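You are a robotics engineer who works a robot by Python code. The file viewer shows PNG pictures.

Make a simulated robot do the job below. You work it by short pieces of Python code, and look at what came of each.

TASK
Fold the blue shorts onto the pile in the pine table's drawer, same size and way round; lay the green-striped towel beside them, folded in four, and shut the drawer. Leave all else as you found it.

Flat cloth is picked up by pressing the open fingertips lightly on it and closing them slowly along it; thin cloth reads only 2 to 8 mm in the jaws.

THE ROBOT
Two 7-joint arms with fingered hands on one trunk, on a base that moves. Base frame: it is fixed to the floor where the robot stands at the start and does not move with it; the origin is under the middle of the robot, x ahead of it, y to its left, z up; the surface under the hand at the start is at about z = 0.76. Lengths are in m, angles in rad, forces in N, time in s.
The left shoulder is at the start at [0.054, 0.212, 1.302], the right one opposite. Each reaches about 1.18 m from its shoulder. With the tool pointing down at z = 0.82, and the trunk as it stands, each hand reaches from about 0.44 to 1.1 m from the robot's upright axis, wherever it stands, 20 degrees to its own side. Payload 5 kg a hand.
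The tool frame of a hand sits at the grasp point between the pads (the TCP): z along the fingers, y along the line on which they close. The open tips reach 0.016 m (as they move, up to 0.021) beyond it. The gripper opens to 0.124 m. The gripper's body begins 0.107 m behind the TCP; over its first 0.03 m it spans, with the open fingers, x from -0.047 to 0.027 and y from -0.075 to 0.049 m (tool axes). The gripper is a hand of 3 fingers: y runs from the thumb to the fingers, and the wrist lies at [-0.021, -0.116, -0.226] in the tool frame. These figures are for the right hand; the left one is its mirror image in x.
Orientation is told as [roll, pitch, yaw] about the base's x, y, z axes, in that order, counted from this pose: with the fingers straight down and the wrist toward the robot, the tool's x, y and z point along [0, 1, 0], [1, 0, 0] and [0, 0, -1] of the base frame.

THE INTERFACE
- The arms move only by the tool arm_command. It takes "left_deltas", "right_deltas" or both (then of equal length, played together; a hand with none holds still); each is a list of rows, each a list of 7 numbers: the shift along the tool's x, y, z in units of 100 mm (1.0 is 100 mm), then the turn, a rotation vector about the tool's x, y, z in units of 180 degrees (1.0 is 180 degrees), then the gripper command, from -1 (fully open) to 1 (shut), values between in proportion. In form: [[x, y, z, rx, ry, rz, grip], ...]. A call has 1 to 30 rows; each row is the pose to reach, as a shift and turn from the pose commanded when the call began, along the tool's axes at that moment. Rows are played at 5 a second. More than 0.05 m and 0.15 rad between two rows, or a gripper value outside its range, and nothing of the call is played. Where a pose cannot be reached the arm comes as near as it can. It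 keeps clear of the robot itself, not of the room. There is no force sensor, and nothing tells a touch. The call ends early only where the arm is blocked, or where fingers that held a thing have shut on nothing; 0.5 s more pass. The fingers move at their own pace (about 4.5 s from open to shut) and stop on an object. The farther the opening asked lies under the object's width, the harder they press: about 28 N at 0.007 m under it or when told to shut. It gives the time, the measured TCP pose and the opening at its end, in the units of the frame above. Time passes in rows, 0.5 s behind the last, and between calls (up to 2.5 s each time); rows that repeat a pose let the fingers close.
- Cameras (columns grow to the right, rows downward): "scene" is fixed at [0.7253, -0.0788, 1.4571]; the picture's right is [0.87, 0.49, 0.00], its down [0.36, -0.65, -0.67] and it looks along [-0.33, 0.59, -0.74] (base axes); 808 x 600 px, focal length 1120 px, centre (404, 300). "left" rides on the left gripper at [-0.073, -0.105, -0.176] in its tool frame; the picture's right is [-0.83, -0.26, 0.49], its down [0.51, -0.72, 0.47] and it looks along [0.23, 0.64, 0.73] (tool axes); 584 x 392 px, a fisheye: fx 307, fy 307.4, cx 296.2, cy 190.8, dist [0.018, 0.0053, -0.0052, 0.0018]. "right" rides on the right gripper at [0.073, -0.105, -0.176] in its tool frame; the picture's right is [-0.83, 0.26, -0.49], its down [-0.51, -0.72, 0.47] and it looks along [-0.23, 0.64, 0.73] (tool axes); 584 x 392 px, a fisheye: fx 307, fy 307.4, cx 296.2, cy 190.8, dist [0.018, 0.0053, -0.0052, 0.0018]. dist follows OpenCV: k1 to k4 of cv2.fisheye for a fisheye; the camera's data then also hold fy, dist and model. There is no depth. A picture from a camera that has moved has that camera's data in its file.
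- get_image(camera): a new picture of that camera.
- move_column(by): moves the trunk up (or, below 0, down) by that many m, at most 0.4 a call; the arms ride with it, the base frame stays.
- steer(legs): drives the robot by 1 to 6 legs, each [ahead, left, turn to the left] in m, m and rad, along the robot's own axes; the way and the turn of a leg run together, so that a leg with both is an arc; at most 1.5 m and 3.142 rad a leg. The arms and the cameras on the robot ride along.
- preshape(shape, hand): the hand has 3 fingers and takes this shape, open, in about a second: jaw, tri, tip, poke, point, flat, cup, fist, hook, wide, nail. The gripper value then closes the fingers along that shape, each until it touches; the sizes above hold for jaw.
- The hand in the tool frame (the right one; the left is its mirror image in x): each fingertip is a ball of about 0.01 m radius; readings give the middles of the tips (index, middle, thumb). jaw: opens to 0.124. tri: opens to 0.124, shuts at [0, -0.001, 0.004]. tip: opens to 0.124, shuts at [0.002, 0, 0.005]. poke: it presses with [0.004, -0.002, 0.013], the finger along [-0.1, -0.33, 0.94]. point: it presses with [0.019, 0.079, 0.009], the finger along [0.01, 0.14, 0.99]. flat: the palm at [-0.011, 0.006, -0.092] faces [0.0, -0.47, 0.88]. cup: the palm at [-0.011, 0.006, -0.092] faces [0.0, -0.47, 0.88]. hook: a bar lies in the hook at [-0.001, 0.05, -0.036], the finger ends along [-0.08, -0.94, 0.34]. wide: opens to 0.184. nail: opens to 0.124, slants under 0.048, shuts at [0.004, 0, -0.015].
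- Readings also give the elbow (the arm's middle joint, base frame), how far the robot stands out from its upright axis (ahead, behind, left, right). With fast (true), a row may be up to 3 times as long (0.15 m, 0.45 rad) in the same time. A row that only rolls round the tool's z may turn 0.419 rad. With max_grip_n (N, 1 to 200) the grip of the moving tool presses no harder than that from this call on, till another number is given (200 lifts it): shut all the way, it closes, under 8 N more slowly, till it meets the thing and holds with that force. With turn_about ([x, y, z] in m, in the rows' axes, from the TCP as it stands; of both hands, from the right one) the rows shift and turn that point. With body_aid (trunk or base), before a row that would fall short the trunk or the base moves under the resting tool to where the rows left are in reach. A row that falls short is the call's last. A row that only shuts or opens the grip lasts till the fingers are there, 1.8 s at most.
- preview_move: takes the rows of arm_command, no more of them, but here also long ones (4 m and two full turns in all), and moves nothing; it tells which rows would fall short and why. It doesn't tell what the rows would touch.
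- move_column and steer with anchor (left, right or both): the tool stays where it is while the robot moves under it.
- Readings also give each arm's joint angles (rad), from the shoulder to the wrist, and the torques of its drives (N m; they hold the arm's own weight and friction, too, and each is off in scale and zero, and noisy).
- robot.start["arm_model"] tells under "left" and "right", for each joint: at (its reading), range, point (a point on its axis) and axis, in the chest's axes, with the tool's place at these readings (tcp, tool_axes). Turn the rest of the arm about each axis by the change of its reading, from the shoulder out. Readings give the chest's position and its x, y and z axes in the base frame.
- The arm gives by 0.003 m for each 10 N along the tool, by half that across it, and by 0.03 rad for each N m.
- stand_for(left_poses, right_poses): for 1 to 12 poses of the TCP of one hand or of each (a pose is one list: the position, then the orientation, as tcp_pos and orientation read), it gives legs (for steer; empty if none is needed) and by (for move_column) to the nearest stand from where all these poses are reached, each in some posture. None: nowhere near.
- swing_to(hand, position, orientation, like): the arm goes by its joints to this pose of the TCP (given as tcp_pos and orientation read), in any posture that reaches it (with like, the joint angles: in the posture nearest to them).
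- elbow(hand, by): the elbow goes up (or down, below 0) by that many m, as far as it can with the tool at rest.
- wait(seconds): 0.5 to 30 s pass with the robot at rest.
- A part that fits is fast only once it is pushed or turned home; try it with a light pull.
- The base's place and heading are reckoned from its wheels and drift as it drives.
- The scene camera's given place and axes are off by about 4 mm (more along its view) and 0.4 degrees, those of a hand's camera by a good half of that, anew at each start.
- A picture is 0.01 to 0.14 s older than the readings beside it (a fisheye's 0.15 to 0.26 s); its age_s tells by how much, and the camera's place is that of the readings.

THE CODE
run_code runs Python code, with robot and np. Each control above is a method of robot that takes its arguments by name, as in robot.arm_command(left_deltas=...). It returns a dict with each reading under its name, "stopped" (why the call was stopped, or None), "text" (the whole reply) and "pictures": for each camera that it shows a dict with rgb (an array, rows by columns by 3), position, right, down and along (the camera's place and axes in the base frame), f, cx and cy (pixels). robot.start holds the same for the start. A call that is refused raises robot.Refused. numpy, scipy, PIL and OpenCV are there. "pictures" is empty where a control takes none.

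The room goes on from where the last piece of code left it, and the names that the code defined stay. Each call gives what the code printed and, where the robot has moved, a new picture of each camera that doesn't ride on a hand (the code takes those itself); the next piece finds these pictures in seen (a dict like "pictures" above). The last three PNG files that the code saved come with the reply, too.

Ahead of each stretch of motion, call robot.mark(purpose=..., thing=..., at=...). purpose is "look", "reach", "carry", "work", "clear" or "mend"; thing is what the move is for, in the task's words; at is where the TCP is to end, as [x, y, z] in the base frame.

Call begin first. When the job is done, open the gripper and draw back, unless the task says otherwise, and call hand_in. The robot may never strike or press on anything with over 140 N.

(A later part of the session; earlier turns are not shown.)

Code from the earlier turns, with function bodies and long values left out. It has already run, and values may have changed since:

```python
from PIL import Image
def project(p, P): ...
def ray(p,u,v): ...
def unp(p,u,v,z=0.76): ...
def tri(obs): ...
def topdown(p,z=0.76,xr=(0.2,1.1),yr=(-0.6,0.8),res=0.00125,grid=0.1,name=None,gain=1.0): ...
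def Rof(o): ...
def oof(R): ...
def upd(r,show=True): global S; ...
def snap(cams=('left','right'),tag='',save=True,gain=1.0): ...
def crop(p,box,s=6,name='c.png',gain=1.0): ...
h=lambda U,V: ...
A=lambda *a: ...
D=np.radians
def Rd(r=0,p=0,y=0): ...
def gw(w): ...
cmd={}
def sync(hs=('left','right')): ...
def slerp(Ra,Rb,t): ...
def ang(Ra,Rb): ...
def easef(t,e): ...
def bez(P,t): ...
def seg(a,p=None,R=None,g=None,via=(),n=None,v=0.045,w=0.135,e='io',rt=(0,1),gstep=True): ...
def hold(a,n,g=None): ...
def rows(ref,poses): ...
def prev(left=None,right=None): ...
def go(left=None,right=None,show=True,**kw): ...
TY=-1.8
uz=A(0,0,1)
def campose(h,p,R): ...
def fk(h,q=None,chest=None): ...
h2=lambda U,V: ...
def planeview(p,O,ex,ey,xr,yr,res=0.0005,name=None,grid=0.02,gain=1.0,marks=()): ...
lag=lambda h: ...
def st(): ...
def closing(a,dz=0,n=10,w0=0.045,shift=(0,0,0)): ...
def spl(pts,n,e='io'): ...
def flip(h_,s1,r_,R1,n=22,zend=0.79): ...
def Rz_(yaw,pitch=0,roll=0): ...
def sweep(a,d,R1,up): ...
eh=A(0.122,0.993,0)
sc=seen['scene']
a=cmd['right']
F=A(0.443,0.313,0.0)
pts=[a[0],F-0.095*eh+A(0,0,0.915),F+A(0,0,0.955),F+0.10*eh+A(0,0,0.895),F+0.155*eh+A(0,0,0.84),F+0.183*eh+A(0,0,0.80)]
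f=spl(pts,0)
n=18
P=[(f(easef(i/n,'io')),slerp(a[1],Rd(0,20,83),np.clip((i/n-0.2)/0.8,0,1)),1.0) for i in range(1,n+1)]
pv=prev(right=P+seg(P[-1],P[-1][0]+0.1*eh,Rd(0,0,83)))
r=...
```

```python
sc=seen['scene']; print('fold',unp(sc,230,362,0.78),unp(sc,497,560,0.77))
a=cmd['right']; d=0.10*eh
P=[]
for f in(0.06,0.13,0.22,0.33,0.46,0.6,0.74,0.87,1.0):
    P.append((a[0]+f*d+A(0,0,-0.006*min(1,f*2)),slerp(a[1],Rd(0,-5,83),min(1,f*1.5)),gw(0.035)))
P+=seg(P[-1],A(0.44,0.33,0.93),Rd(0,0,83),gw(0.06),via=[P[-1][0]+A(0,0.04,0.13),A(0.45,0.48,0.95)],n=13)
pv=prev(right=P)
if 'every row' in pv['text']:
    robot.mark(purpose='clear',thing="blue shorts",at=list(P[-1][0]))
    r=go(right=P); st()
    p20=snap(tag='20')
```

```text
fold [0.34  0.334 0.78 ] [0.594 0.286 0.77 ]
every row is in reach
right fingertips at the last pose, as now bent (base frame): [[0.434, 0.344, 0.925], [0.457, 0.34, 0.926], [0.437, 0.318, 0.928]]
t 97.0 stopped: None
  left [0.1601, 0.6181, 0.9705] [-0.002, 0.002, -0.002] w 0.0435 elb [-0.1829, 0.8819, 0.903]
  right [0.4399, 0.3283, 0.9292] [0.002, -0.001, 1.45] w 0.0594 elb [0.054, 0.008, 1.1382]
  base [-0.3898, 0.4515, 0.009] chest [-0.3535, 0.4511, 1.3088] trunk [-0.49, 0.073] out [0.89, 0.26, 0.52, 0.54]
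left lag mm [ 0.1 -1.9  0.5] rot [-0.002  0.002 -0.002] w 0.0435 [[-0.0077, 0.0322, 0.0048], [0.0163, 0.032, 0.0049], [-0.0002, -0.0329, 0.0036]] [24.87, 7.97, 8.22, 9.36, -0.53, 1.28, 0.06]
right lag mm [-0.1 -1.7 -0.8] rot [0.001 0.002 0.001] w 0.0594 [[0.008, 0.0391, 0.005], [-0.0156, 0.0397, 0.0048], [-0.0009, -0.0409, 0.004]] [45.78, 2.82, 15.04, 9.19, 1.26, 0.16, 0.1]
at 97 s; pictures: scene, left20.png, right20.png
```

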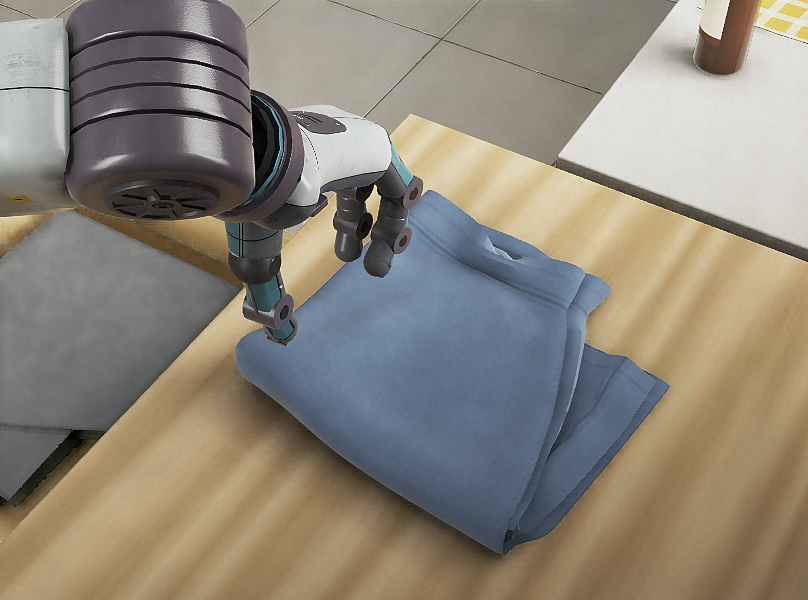

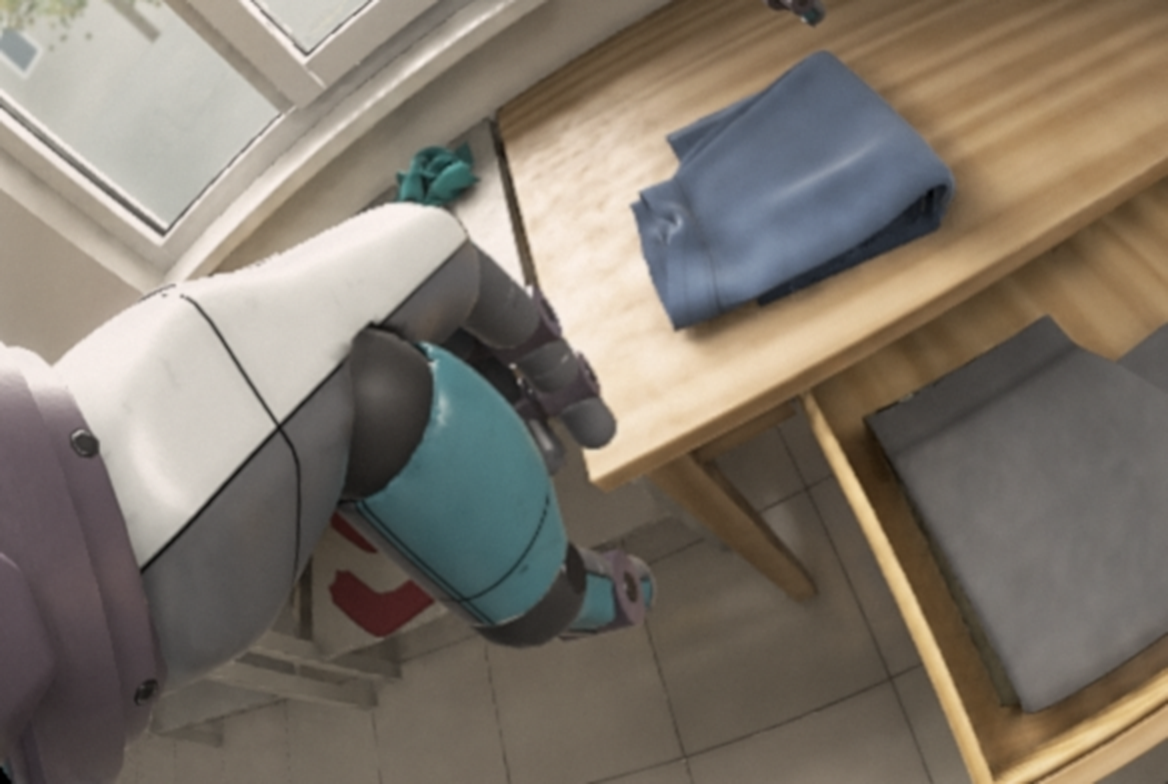

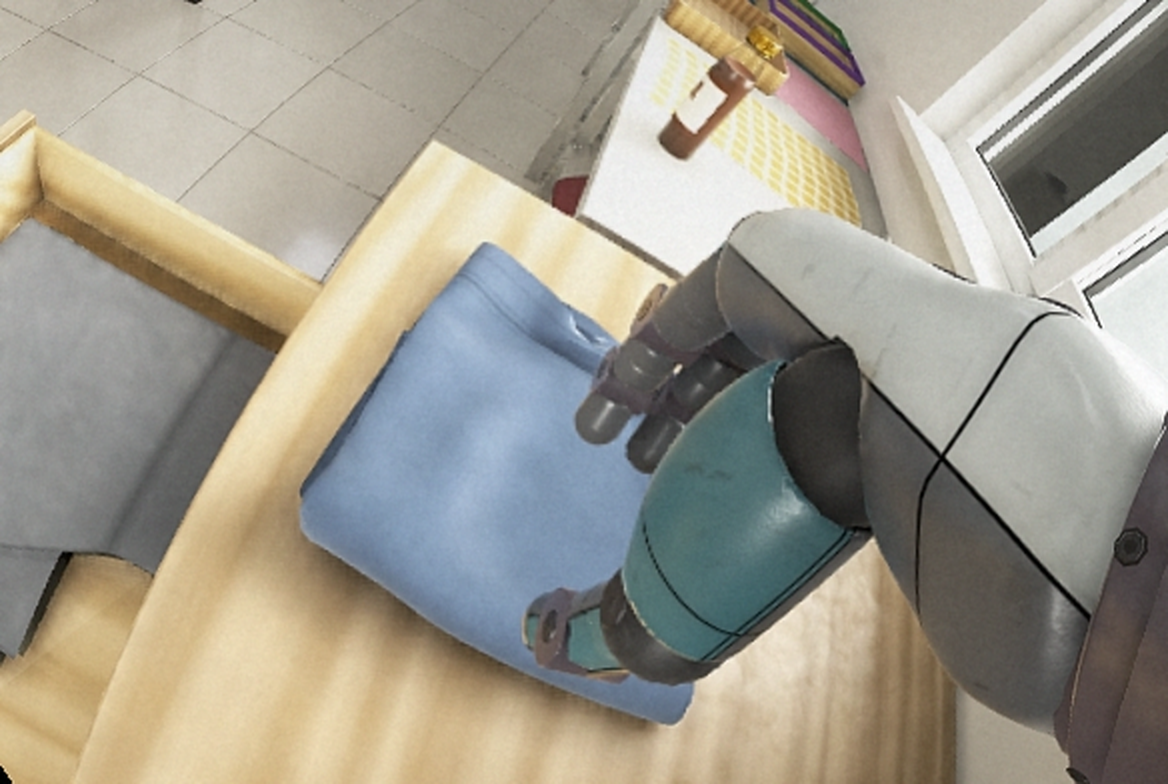

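```python
L20,R20=p20['left'],p20['right']; sc20=seen['scene']
for nm,o in dict(wb_near=[(L20,*h2(676,330)),(R20,*h2(485,242)),(sc20,433,190)],fold_far=[(L20,*h2(826,51)),(R20,*h2(678,724)),(sc20,505,553)],fold_near=[(L20,*h2(952,178)),(R20,*h2(303,525)),(sc20,237,352)],wb_far_top=[(L20,*h2(640,190)),(sc20,585,270)],wb_far=[(L20,*h2(631,206)),(sc20,611,289)]).items(): print(nm,tri(o))
a=topdown(sc20,z=0.78,xr=(0.28,0.7),yr=(0.24,0.64),res=0.0007,grid=0.05,gain=1.2)
b=topdown(L20,z=0.78,xr=(0.28,0.7),yr=(0.24,0.64),res=0.0007,grid=0.05,gain=1.3)
Image.fromarray(np.hstack([a,b])).save('c.png')
planeview(L20,A(0.338,0.33,0.0),-eh,uz,(-0.28,0.08),(0.72,0.86),res=0.0004,name='d.png',gain=1.5)
topdown(R20,z=0.775,xr=(0.28,0.7),yr=(0.24,0.64),res=0.0007,grid=0.05,name='e.png')
```

```text
wb_near (array([0.381, 0.584, 0.777]), [0.0028786500065510635, 0.0010494285773490694, 0.003622369356794634])
fold_far (array([0.599, 0.289, 0.779]), [0.00516954866430733, 0.004632942122818802, 0.0007795194206257069])
fold_near (array([0.349, 0.331, 0.796]), [0.0029411691571750603, 0.0062690680990115915, 0.003890918114923569])
wb_far_top (array([0.545, 0.548, 0.792]), [0.0010851313932104774, 0.0010851313932102732])
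wb_far (array([0.566, 0.564, 0.766]), [0.0003676995345250157, 0.0003676995345250683])
at 97 s; pictures: c.png, d.png, e.png
```

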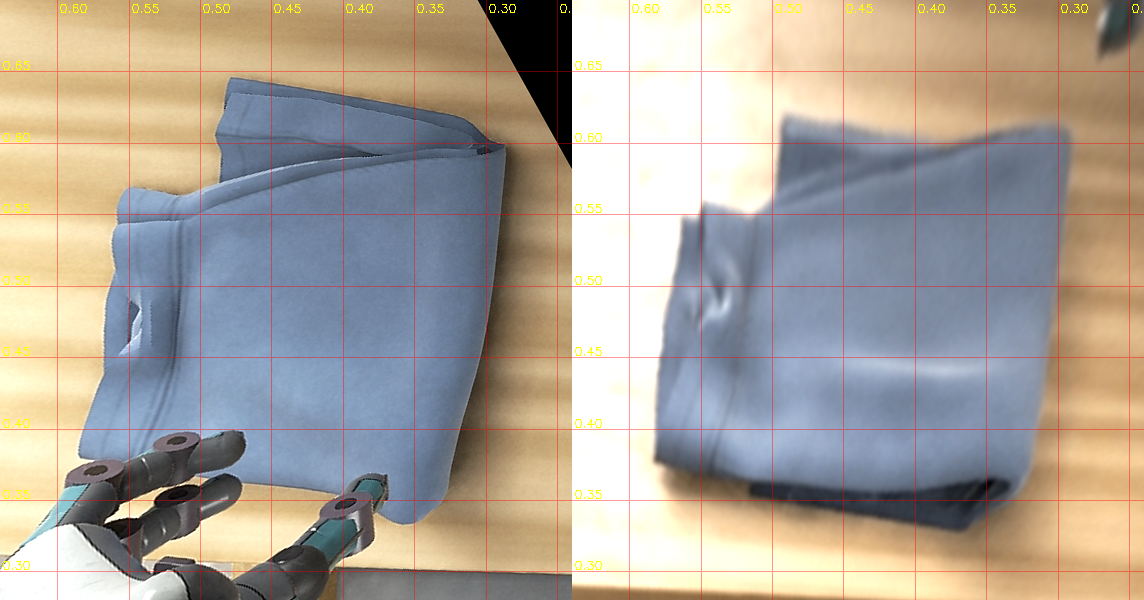

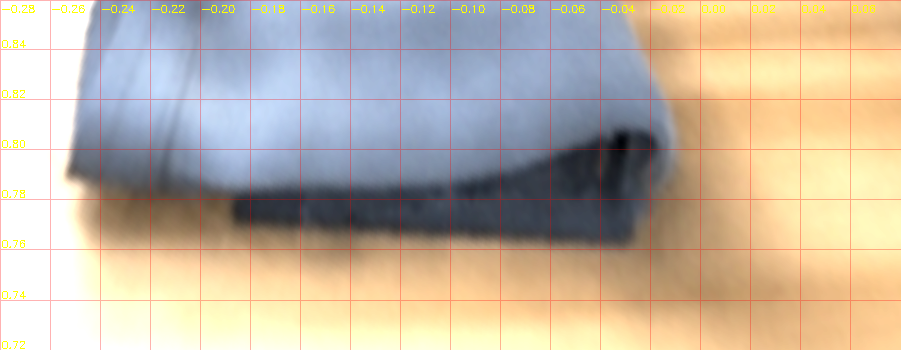

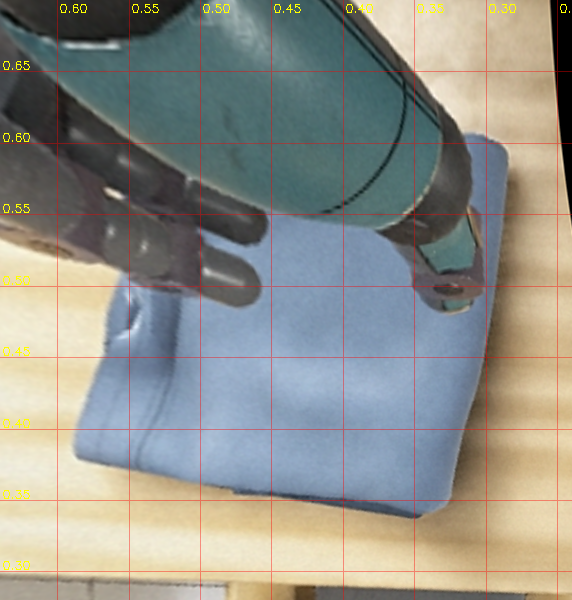

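```python
eh=A(np.cos(D(81)),np.sin(D(81)),0)
crest=A(0.48,0.301,0)
Rb=Rd(0,-9,81)
GB=crest+(0.035-0.014)*eh+A(0,0,0.777)
robot.mark(purpose='reach',thing="blue shorts",at=list(GB))
P=seg(cmd['right'],GB,Rb,gw(0.05),via=[GB+A(0,0,0.09)],v=0.035,e='o')
r=go(right=P); st()
p21=snap(['right'],tag='21')
```

```text
t 98.9 stopped: None
  left [0.1592, 0.6185, 0.9709] [-0.002, 0.0, -0.002] w 0.0435 elb [-0.184, 0.883, 0.9039]
  right [0.483, 0.3204, 0.78] [0.0, -0.152, 1.416] w 0.0509 elb [0.0569, 0.0811, 1.0751]
  base [-0.3899, 0.4515, 0.009] chest [-0.3552, 0.4513, 1.3096] trunk [-0.49, 0.073] out [0.92, 0.26, 0.52, 0.46]
left lag mm [-0.8 -1.5  0.9] rot [-0.002  0.    -0.002] w 0.0435 [[-0.0077, 0.0322, 0.0048], [0.0163, 0.032, 0.0049], [-0.0002, -0.0329, 0.0036]] [22.94, 8.76, 8.55, 8.35, -0.61, 1.26, 0.15]
right lag mm [-0.3 -1.3  3. ] rot [-0.005  0.001  0.002] w 0.0509 [[0.0078, 0.0341, 0.0046], [-0.0151, 0.0349, 0.0035], [0.0013, -0.0347, 0.0026]] [40.29, 4.1, 8.44, 9.95, 0.75, 0.09, -0.12]
at 99 s; pictures: scene, right21.png
```

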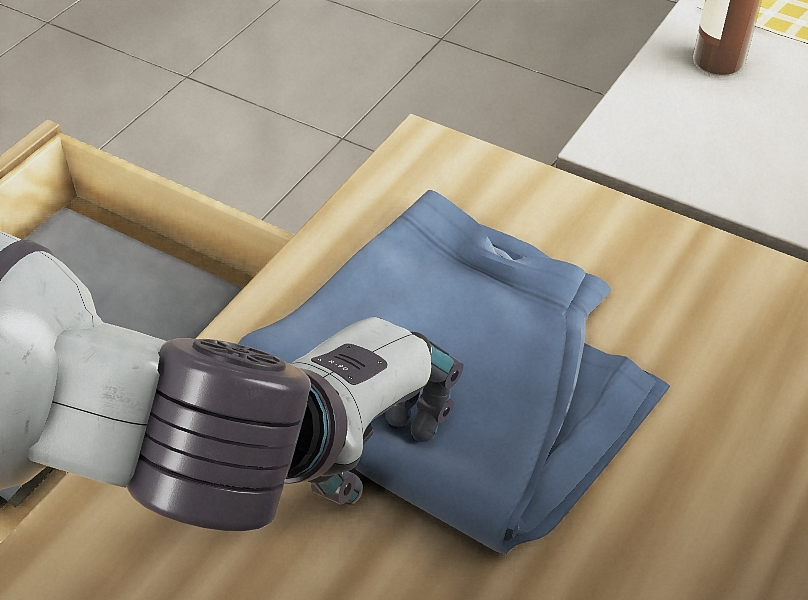

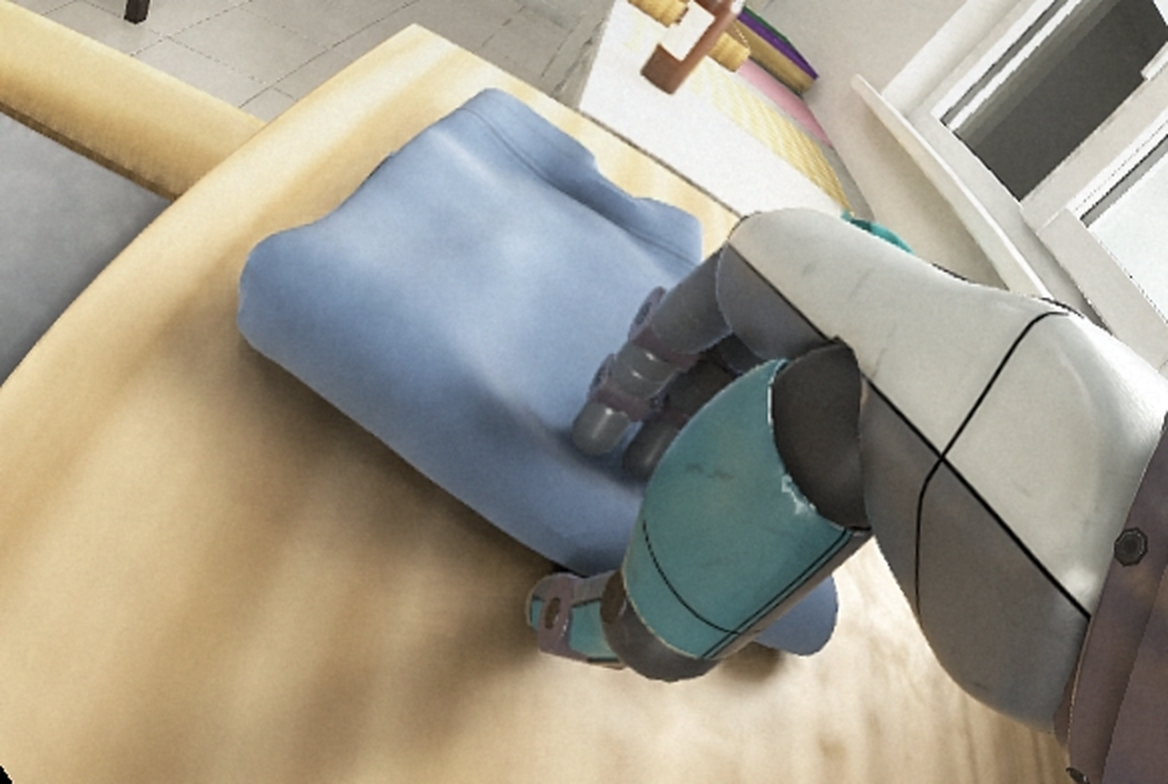

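```python
robot.mark(purpose='carry',thing="blue shorts",at=[0.04,0.355,0.70])
r=go(right=closing(cmd['right'],0.0,n=10,w0=0.05,shift=0.018*Rb[:,1])); st()
if not r['stopped']:
    r=go(right=seg(cmd['right'],cmd['right'][0]+A(0,0,0.022)-0.02*eh,Rd(0,-28,81),n=3,e='lin')); st()
p22=snap(tag='22')
def trailer(path,h0,Lt=0.18):
    piv=path[0][:2]+Lt*A(np.cos(h0),np.sin(h0)); hs=[]
    for p in path:
        d=piv-p[:2]; d/=np.linalg.norm(d); piv=p[:2]+Lt*d; hs.append(np.degrees(np.arctan2(d[1],d[0])))
    return np.array(hs)
p0=cmd['right'][0]
for ctrl in ([(0.46,0.12),(0.33,0.14),(0.33,0.33)],[(0.47,0.1),(0.32,0.12),(0.32,0.3)],[(0.46,0.15),(0.35,0.15),(0.33,0.3)]):
    C=np.array([bez([p0[:2],*ctrl,(0.27,0.355)],t) for t in np.linspace(0,1,200)])
    print(trailer(C,D(81))[[50,100,150,199]],C[:,1].min())
```

```text
t 101.7 stopped: None
  left [0.1599, 0.6181, 0.9709] [-0.002, 0.0, -0.002] w 0.0435 elb [-0.184, 0.883, 0.9039]
  right [0.4857, 0.337, 0.7808] [-0.001, -0.153, 1.417] w 0.0118 elb [0.0611, 0.09, 1.0738]
  base [-0.3898, 0.4515, 0.009] chest [-0.3544, 0.4512, 1.3095] trunk [-0.49, 0.073] out [0.92, 0.26, 0.52, 0.46]
left lag mm [-0.1 -1.9  0.9] rot [-0.002  0.    -0.002] w 0.0435 [[-0.0077, 0.0322, 0.0048], [0.0163, 0.032, 0.0049], [-0.0002, -0.0329, 0.0036]] [24.21, 8.49, 8.69, 9.06, -0.54, 1.31, 0.15]
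right lag mm [-0.4 -2.3  1. ] rot [-0.004 -0.     0.003] w 0.0118 [[0.0088, 0.0162, 0.0051], [-0.0165, 0.0148, 0.0032], [0.0019, -0.0081, 0.0013]] [43.65, 2.32, 9.25, 11.99, 1.36, 0.0, 0.04]
t 102.9 stopped: None
  left [0.1604, 0.6182, 0.971] [-0.002, 0.0, 0.0] w 0.0435 elb [-0.183, 0.8821, 0.9029]
  right [0.4828, 0.3182, 0.8017] [-0.002, -0.492, 1.417] w 0.0102 elb [0.0421, 0.0778, 1.0509]
  base [-0.3898, 0.4515, 0.009] chest [-0.3533, 0.4512, 1.3087] trunk [-0.49, 0.073] out [0.91, 0.26, 0.52, 0.48]
left lag mm [ 0.4 -1.8  1. ] rot [-0.002 -0.     0.   ] w 0.0435 [[-0.0077, 0.0322, 0.0048], [0.0163, 0.032, 0.0049], [-0.0002, -0.0329, 0.0036]] [24.98, 8.84, 8.3, 9.3, -0.64, 1.35, 0.25]
right lag mm [-0.1 -1.3 -0.1] rot [ 0.003 -0.002  0.002] w 0.0102 [[0.0081, 0.0157, 0.0045], [-0.0149, 0.0135, 0.0054], [0.0019, -0.0071, 0.0008]] [46.33, 5.99, 8.87, 14.13, 2.01, -0.28, 0.25]
[72.701 52.017 21.472 -0.932] 0.1887700824579304
[73.513 51.998 20.3   -6.874] 0.17136818482246627
[73.268 54.863 26.896  0.539] 0.19969420906566515
at 103 s; pictures: scene, left22.png, right22.png
```

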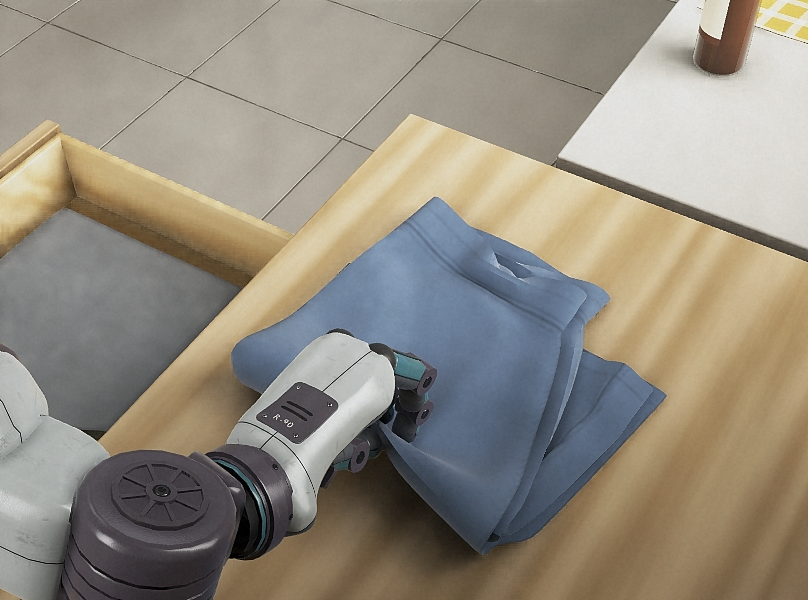

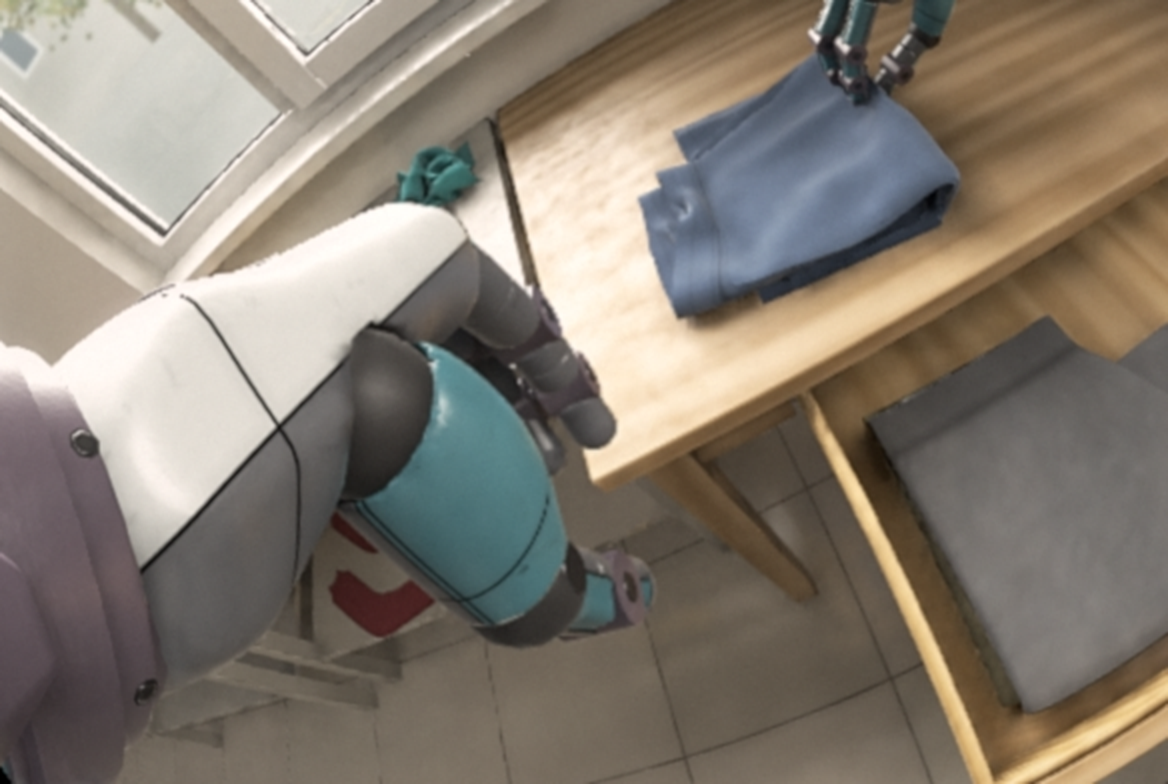

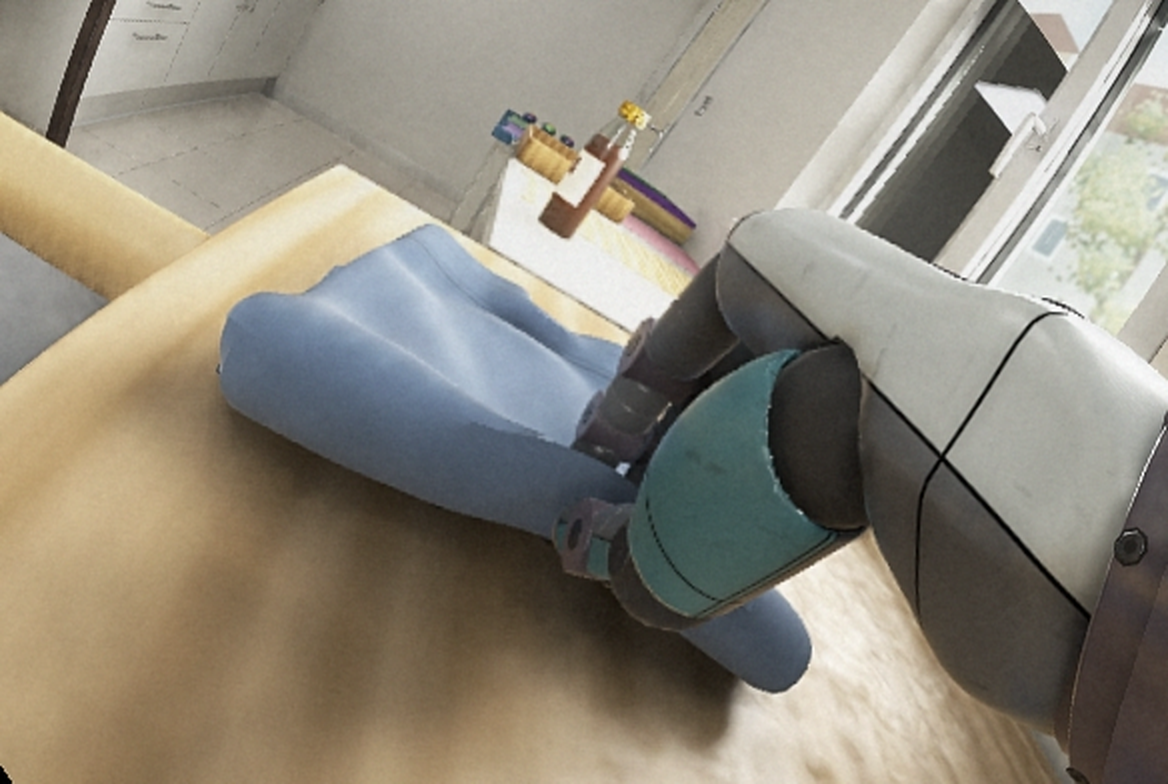

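```python
C=np.array([bez([p0[:2],(0.46,0.11),(0.335,0.13),(0.335,0.325),(0.28,0.346)],t) for t in np.linspace(0,1,400)])
hs=trailer(C,D(81)); s=np.r_[0,np.cumsum(np.linalg.norm(np.diff(C,axis=0),axis=1))]
print(s[-1],hs[-1])
n=26; P=[]
for i in range(1,n+1):
    f=easef(i/n,'io')*s[-1]
    P.append((A(np.interp(f,s,C[:,0]),np.interp(f,s,C[:,1]),0.802),Rd(0,-28,np.interp(f,s,hs)),1.0))
pv=prev(right=P+seg(P[-1],A(0.04,0.35,0.70),Rd(0,0,TY)))
if 'every row' in pv['text']:
    r=go(right=P); st()
    p23=snap(tag='23')
```

```text
0.3854909351177343 1.167007031086646
every row is in reach
right fingertips at the last pose, as now bent (base frame): [[0.056, 0.356, 0.695], [0.055, 0.333, 0.695], [0.033, 0.351, 0.699]]
t 109.0 stopped: None
  left [0.1604, 0.6183, 0.9706] [-0.002, 0.002, 0.0] w 0.0435 elb [-0.1839, 0.882, 0.9041]
  right [0.2802, 0.3443, 0.8014] [0.002, -0.487, 0.021] w 0.0078 elb [-0.3199, 0.1492, 0.831]
  base [-0.3898, 0.4516, 0.009] chest [-0.3535, 0.4514, 1.3092] trunk [-0.49, 0.073] out [0.71, 0.26, 0.52, 0.38]
left lag mm [ 0.4 -1.7  0.6] rot [-0.002  0.002  0.   ] w 0.0435 [[-0.0077, 0.0322, 0.0048], [0.0163, 0.032, 0.0049], [-0.0002, -0.0329, 0.0036]] [24.29, 8.73, 9.32, 8.78, -0.58, 1.32, 0.23]
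right lag mm [ 0.2 -1.7 -0.6] rot [0.002 0.002 0.002] w 0.0078 [[0.0069, 0.014, 0.0055], [-0.0168, 0.0145, 0.0048], [-0.0024, -0.0073, 0.0007]] [16.27, 1.74, 3.44, 22.98, -0.51, 1.21, 0.17]
at 109 s; pictures: scene, left23.png, right23.png
```

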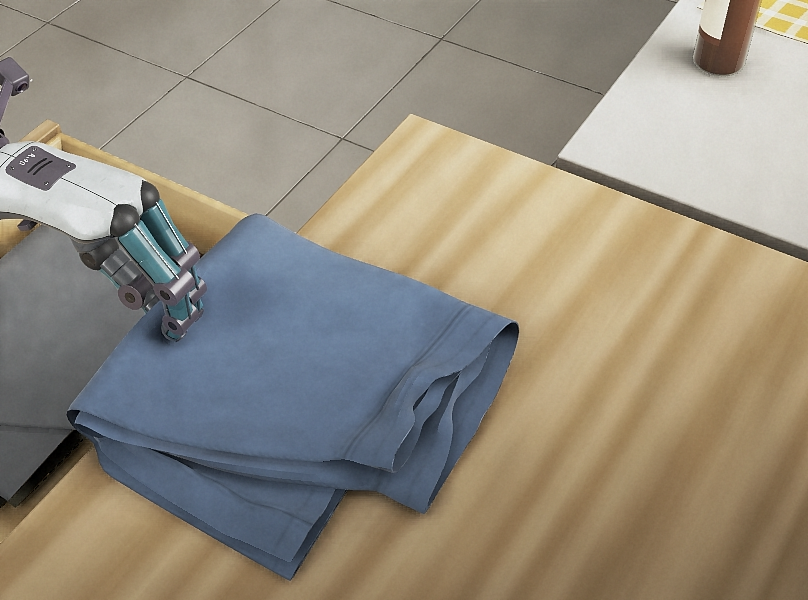

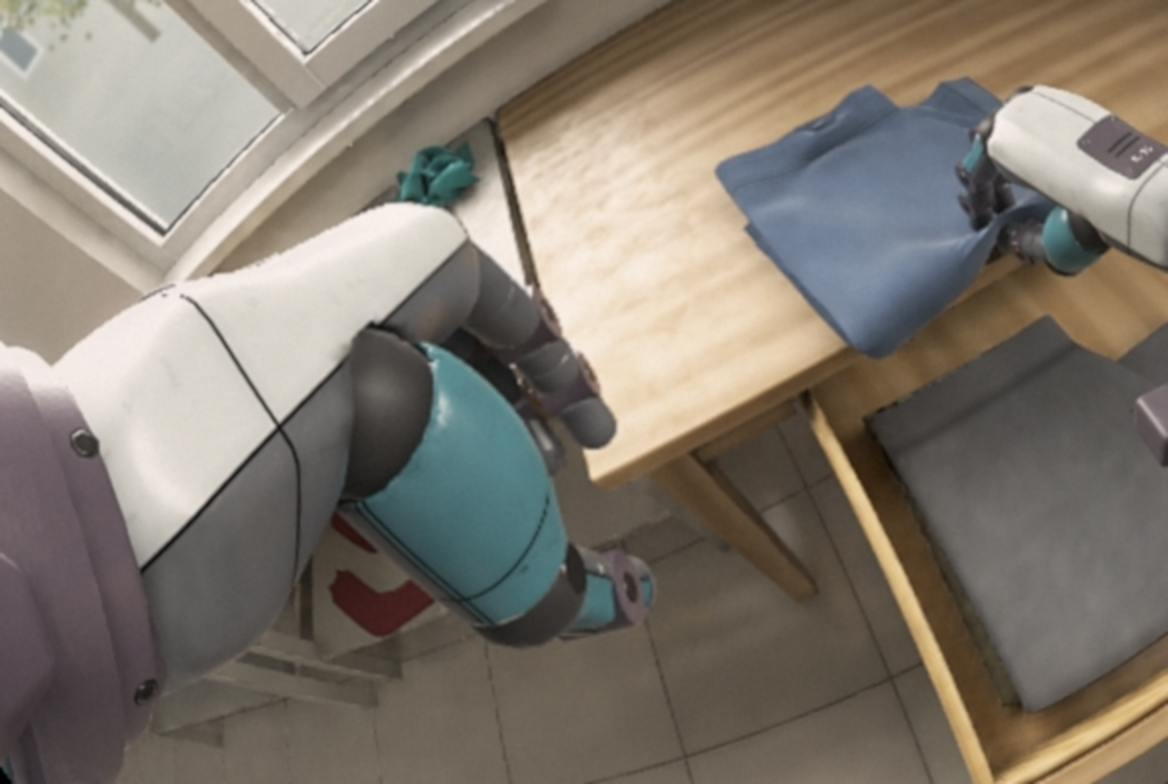

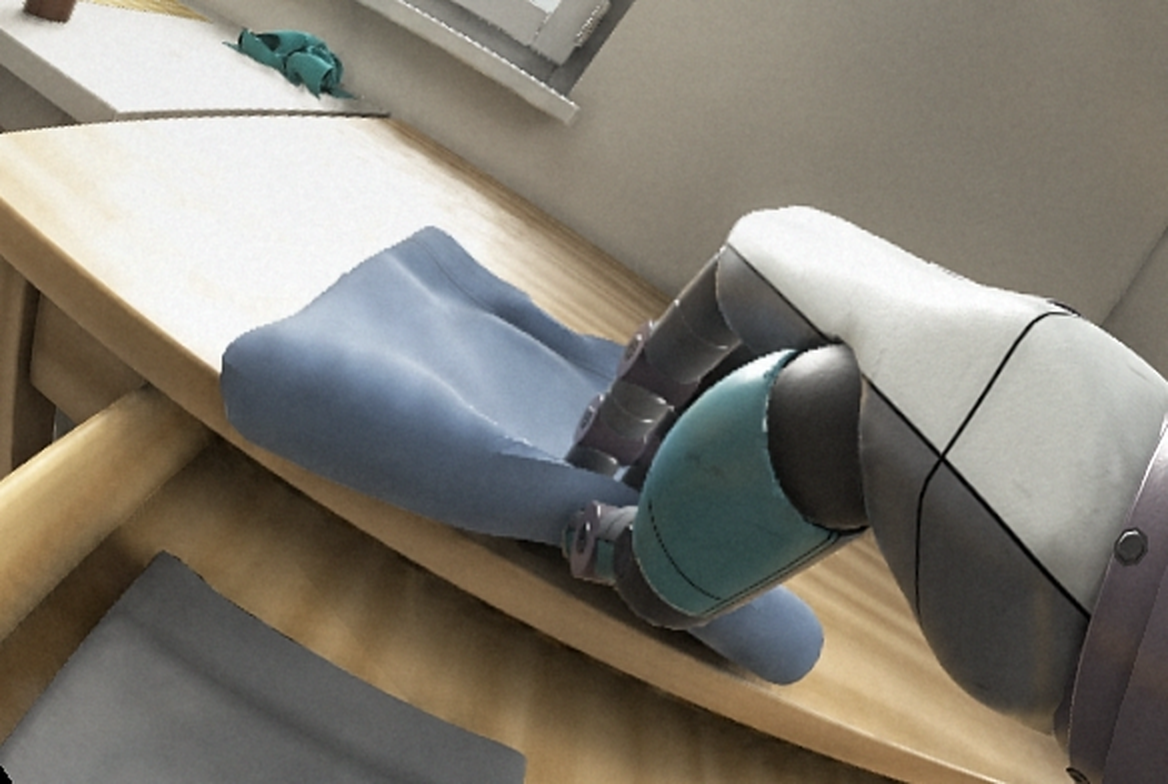

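```python
L23,R23=p23['left'],p23['right']; sc23=seen['scene']
for nm,o in dict(wb_left=[(L23,*h2(717,165)),(R23,*h2(432,227)),(sc23,518,324)],fold_left=[(L23,*h2(877,357)),(sc23,252,214)],wb_right_top=[(L23,*h2(868,85)),(sc23,394,470)],hem=[(L23,*h2(968,77)),(sc23,293,561)]).items(): print(nm,tri(o))
print(unp(sc23,291,580,0.762),unp(sc23,427,512,0.762),unp(sc23,68,412,0.785))
a=topdown(sc23,z=0.78,xr=(0.2,0.6),yr=(0.14,0.54),res=0.0007,grid=0.05,gain=1.2)
b=topdown(L23,z=0.78,xr=(0.2,0.6),yr=(0.14,0.54),res=0.0007,grid=0.05,gain=1.3)
Image.fromarray(np.hstack([a,b])).save('c.png')
topdown(L23,z=0.669,xr=(-0.1,0.35),yr=(0.14,0.6),res=0.0007,grid=0.05,gain=1.3,name='d.png')
print('front inner top',unp(L23,*h2(1000,775),0.725),unp(L23,*h2(1160,690),0.725))
```

```text
wb_left (array([0.52 , 0.474, 0.785]), [0.002048429301805963, 0.001988714653338846, 0.00021840056684240206])
fold_left (array([0.263, 0.472, 0.787]), [0.004004236416192154, 0.004004236416192038])
wb_right_top (array([0.504, 0.305, 0.79 ]), [0.001130341033813434, 0.0011303410338134405])
hem (array([0.47 , 0.215, 0.769]), [0.0035056275346701062, 0.0035056275346700715])
[0.477 0.208 0.762] [0.532 0.301 0.762] [0.265 0.233 0.785]
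front inner top [-0.007  0.523  0.725] [-0.017  0.411  0.725]
at 109 s; pictures: c.png, d.png
```

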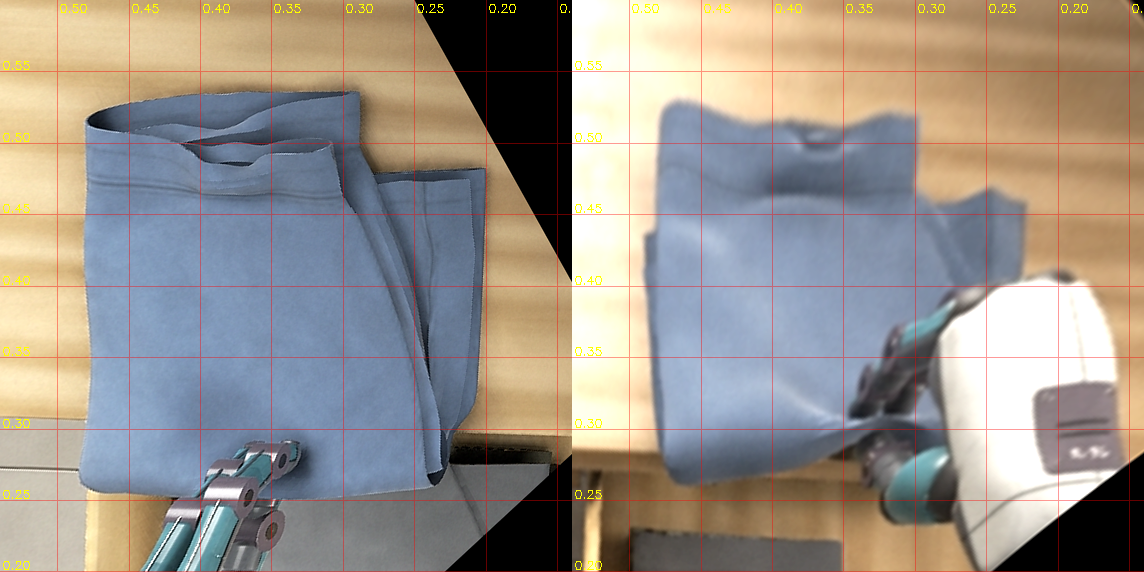

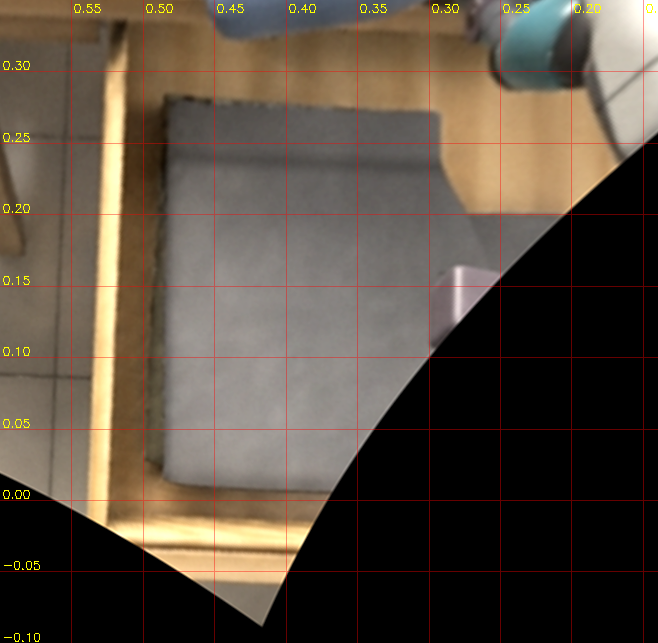

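```python
E=A(0.032,0.347,0.703)
robot.mark(purpose='carry',thing="blue shorts",at=list(E))
a=cmd['right']
f=spl([a[0],(0.2,0.346,0.778),(0.12,0.347,0.735),(0.07,0.347,0.712),E],0); n=16
P=[(f(easef(i/n,'io')),slerp(a[1],Rd(0,0,TY),easef(i/n,'io')),1.0) for i in range(1,n+1)]
pv=prev(right=P)
if 'every row' in pv['text']:
    r=go(right=P); st()
    p24=snap(tag='24')
```

```text
every row is in reach
right fingertips at the last pose, as now bent (base frame): [[0.046, 0.352, 0.698], [0.046, 0.329, 0.698], [0.024, 0.344, 0.702]]
t 112.6 stopped: None
  left [0.1603, 0.6183, 0.9705] [-0.002, 0.002, 0.0] w 0.0435 elb [-0.1841, 0.8831, 0.9041]
  right [0.0332, 0.3458, 0.7037] [0.0, -0.004, -0.031] w 0.0078 elb [-0.4781, 0.139, 0.856]
  base [-0.3898, 0.4516, 0.009] chest [-0.3538, 0.4513, 1.3097] trunk [-0.49, 0.073] out [0.63, 0.26, 0.52, 0.39]
left lag mm [ 0.3 -1.7  0.5] rot [-0.002  0.002  0.   ] w 0.0435 [[-0.0077, 0.0322, 0.0048], [0.0163, 0.032, 0.0049], [-0.0002, -0.0329, 0.0036]] [24.16, 9.23, 8.57, 9.25, -0.56, 1.43, 0.19]
right lag mm [ 1.2 -1.2  0.7] rot [-0.    -0.004  0.   ] w 0.0078 [[0.007, 0.0132, 0.0042], [-0.0164, 0.0149, 0.0035], [-0.0026, -0.0091, 0.0017]] [0.38, 0.34, 1.15, 19.3, 0.32, -0.37, -0.05]
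at 113 s; pictures: scene, left24.png, right24.png
```

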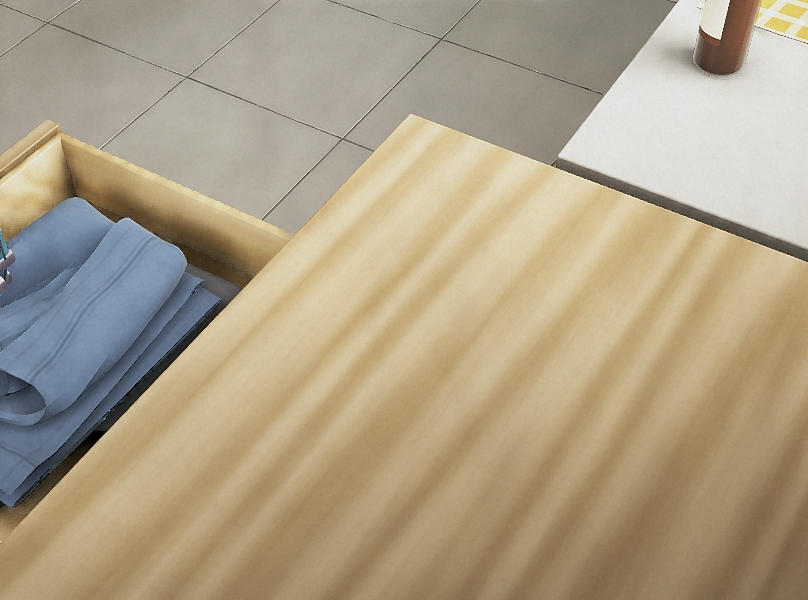

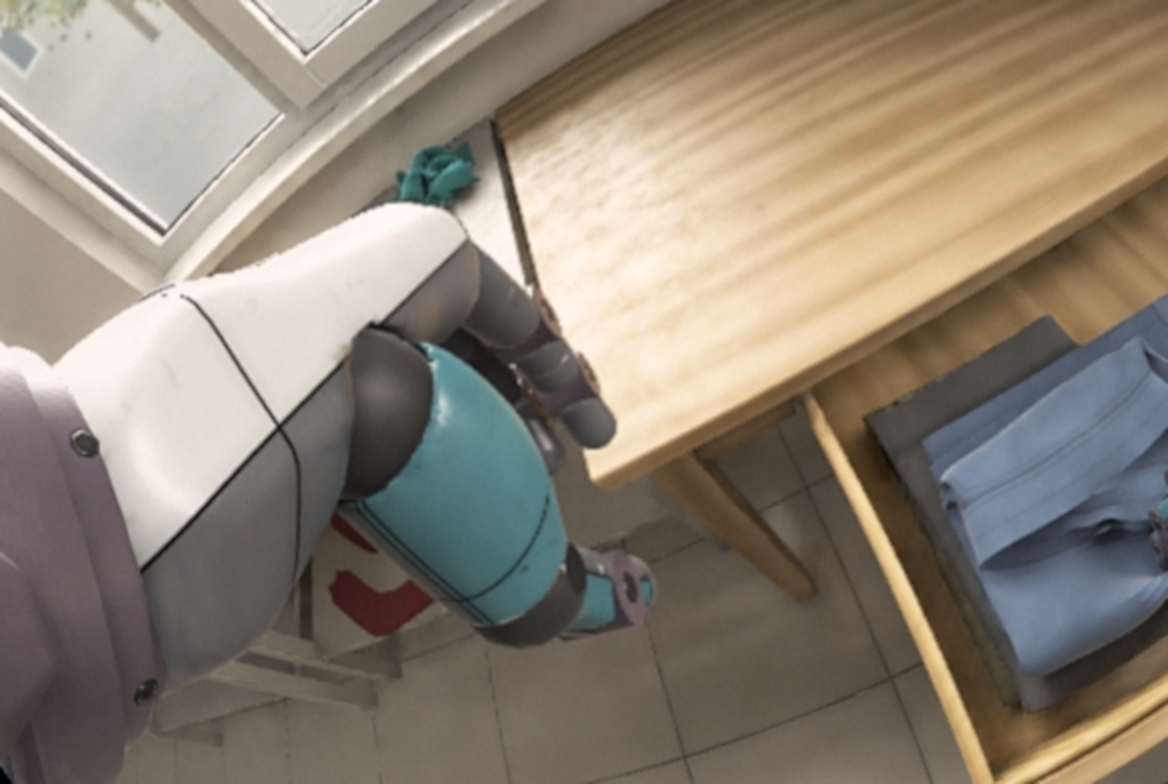

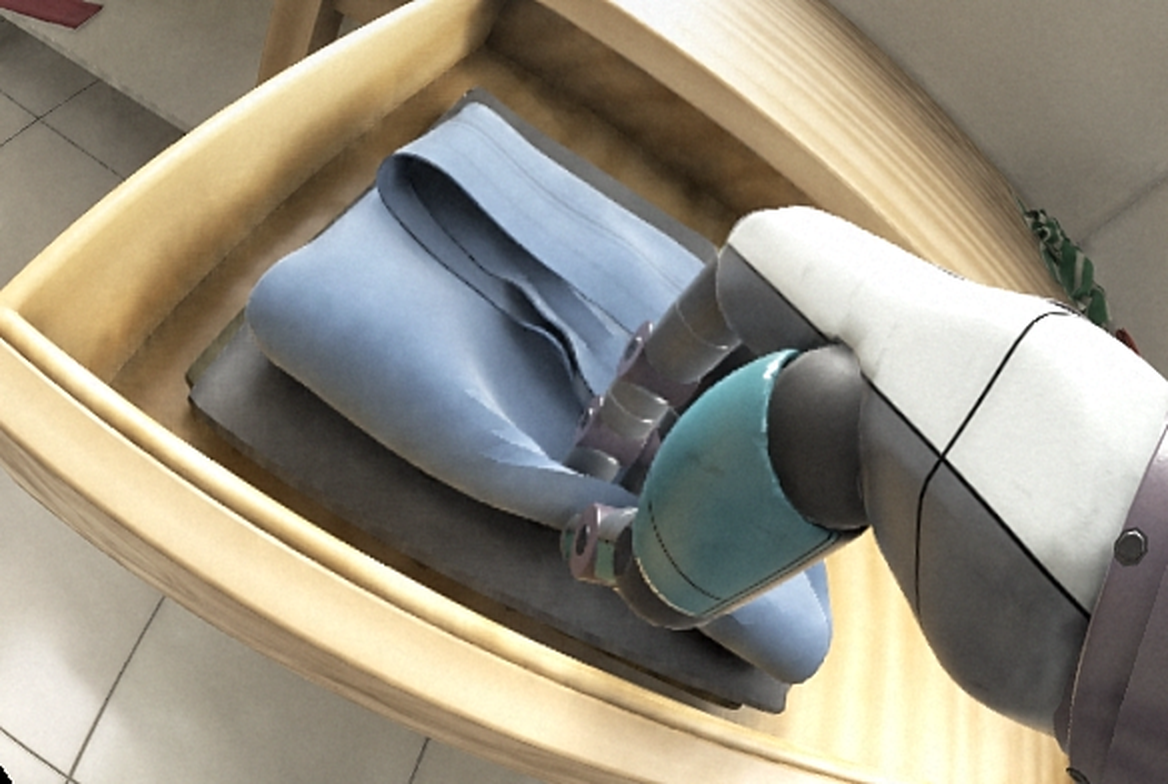

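```python
L24,R24=p24['left'],p24['right']; sc24=seen['scene']
print('wb edge left',tri([(R24,*h2(392,152)),(sc24,127,217),(L24,*h2(978,567))]))
print('crease left',tri([(sc24,186,262),(L24,*h2(943,478))]))
print('hem left',tri([(sc24,204,280),(L24,*h2(922,440))]))
U=A(0.105,0.347,0.825)
robot.mark(purpose='mend',thing="blue shorts",at=list(U))
r=go(right=seg(cmd['right'],U,via=[A(0.055,0.347,0.77)],n=8)); st()
p25=snap(tag='25')
```

```text
wb edge left (array([0.118, 0.474, 0.72 ]), [0.002237228407729498, 0.004420974076739112, 0.0025151813187553004])
crease left (array([0.191, 0.461, 0.703]), [0.0008984619013785438, 0.0008984619013785345])
hem left (array([0.222, 0.455, 0.702]), [0.005893708492729797, 0.005893708492729951])
t 115.3 stopped: None
  left [0.1606, 0.6184, 0.9706] [-0.002, 0.002, -0.002] w 0.0435 elb [-0.1841, 0.8831, 0.9041]
  right [0.1052, 0.3458, 0.8244] [0.0, 0.002, -0.03] w 0.0077 elb [-0.3469, 0.137, 0.8341]
  base [-0.3898, 0.4516, 0.009] chest [-0.3536, 0.4512, 1.3098] trunk [-0.49, 0.073] out [0.63, 0.26, 0.52, 0.4]
left lag mm [ 0.6 -1.6  0.6] rot [-0.002  0.002 -0.002] w 0.0435 [[-0.0077, 0.0322, 0.0048], [0.0163, 0.032, 0.0049], [-0.0002, -0.0329, 0.0036]] [23.39, 7.72, 7.74, 9.01, -0.45, 1.37, 0.17]
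right lag mm [ 0.2 -1.2 -0.6] rot [0.    0.002 0.001] w 0.0077 [[0.007, 0.0132, 0.0042], [-0.0146, 0.0136, 0.0044], [-0.0026, -0.0091, 0.0017]] [12.84, 1.4, 3.12, 20.08, -0.43, 0.81, 0.1]
at 116 s; pictures: scene, left25.png, right25.png
```

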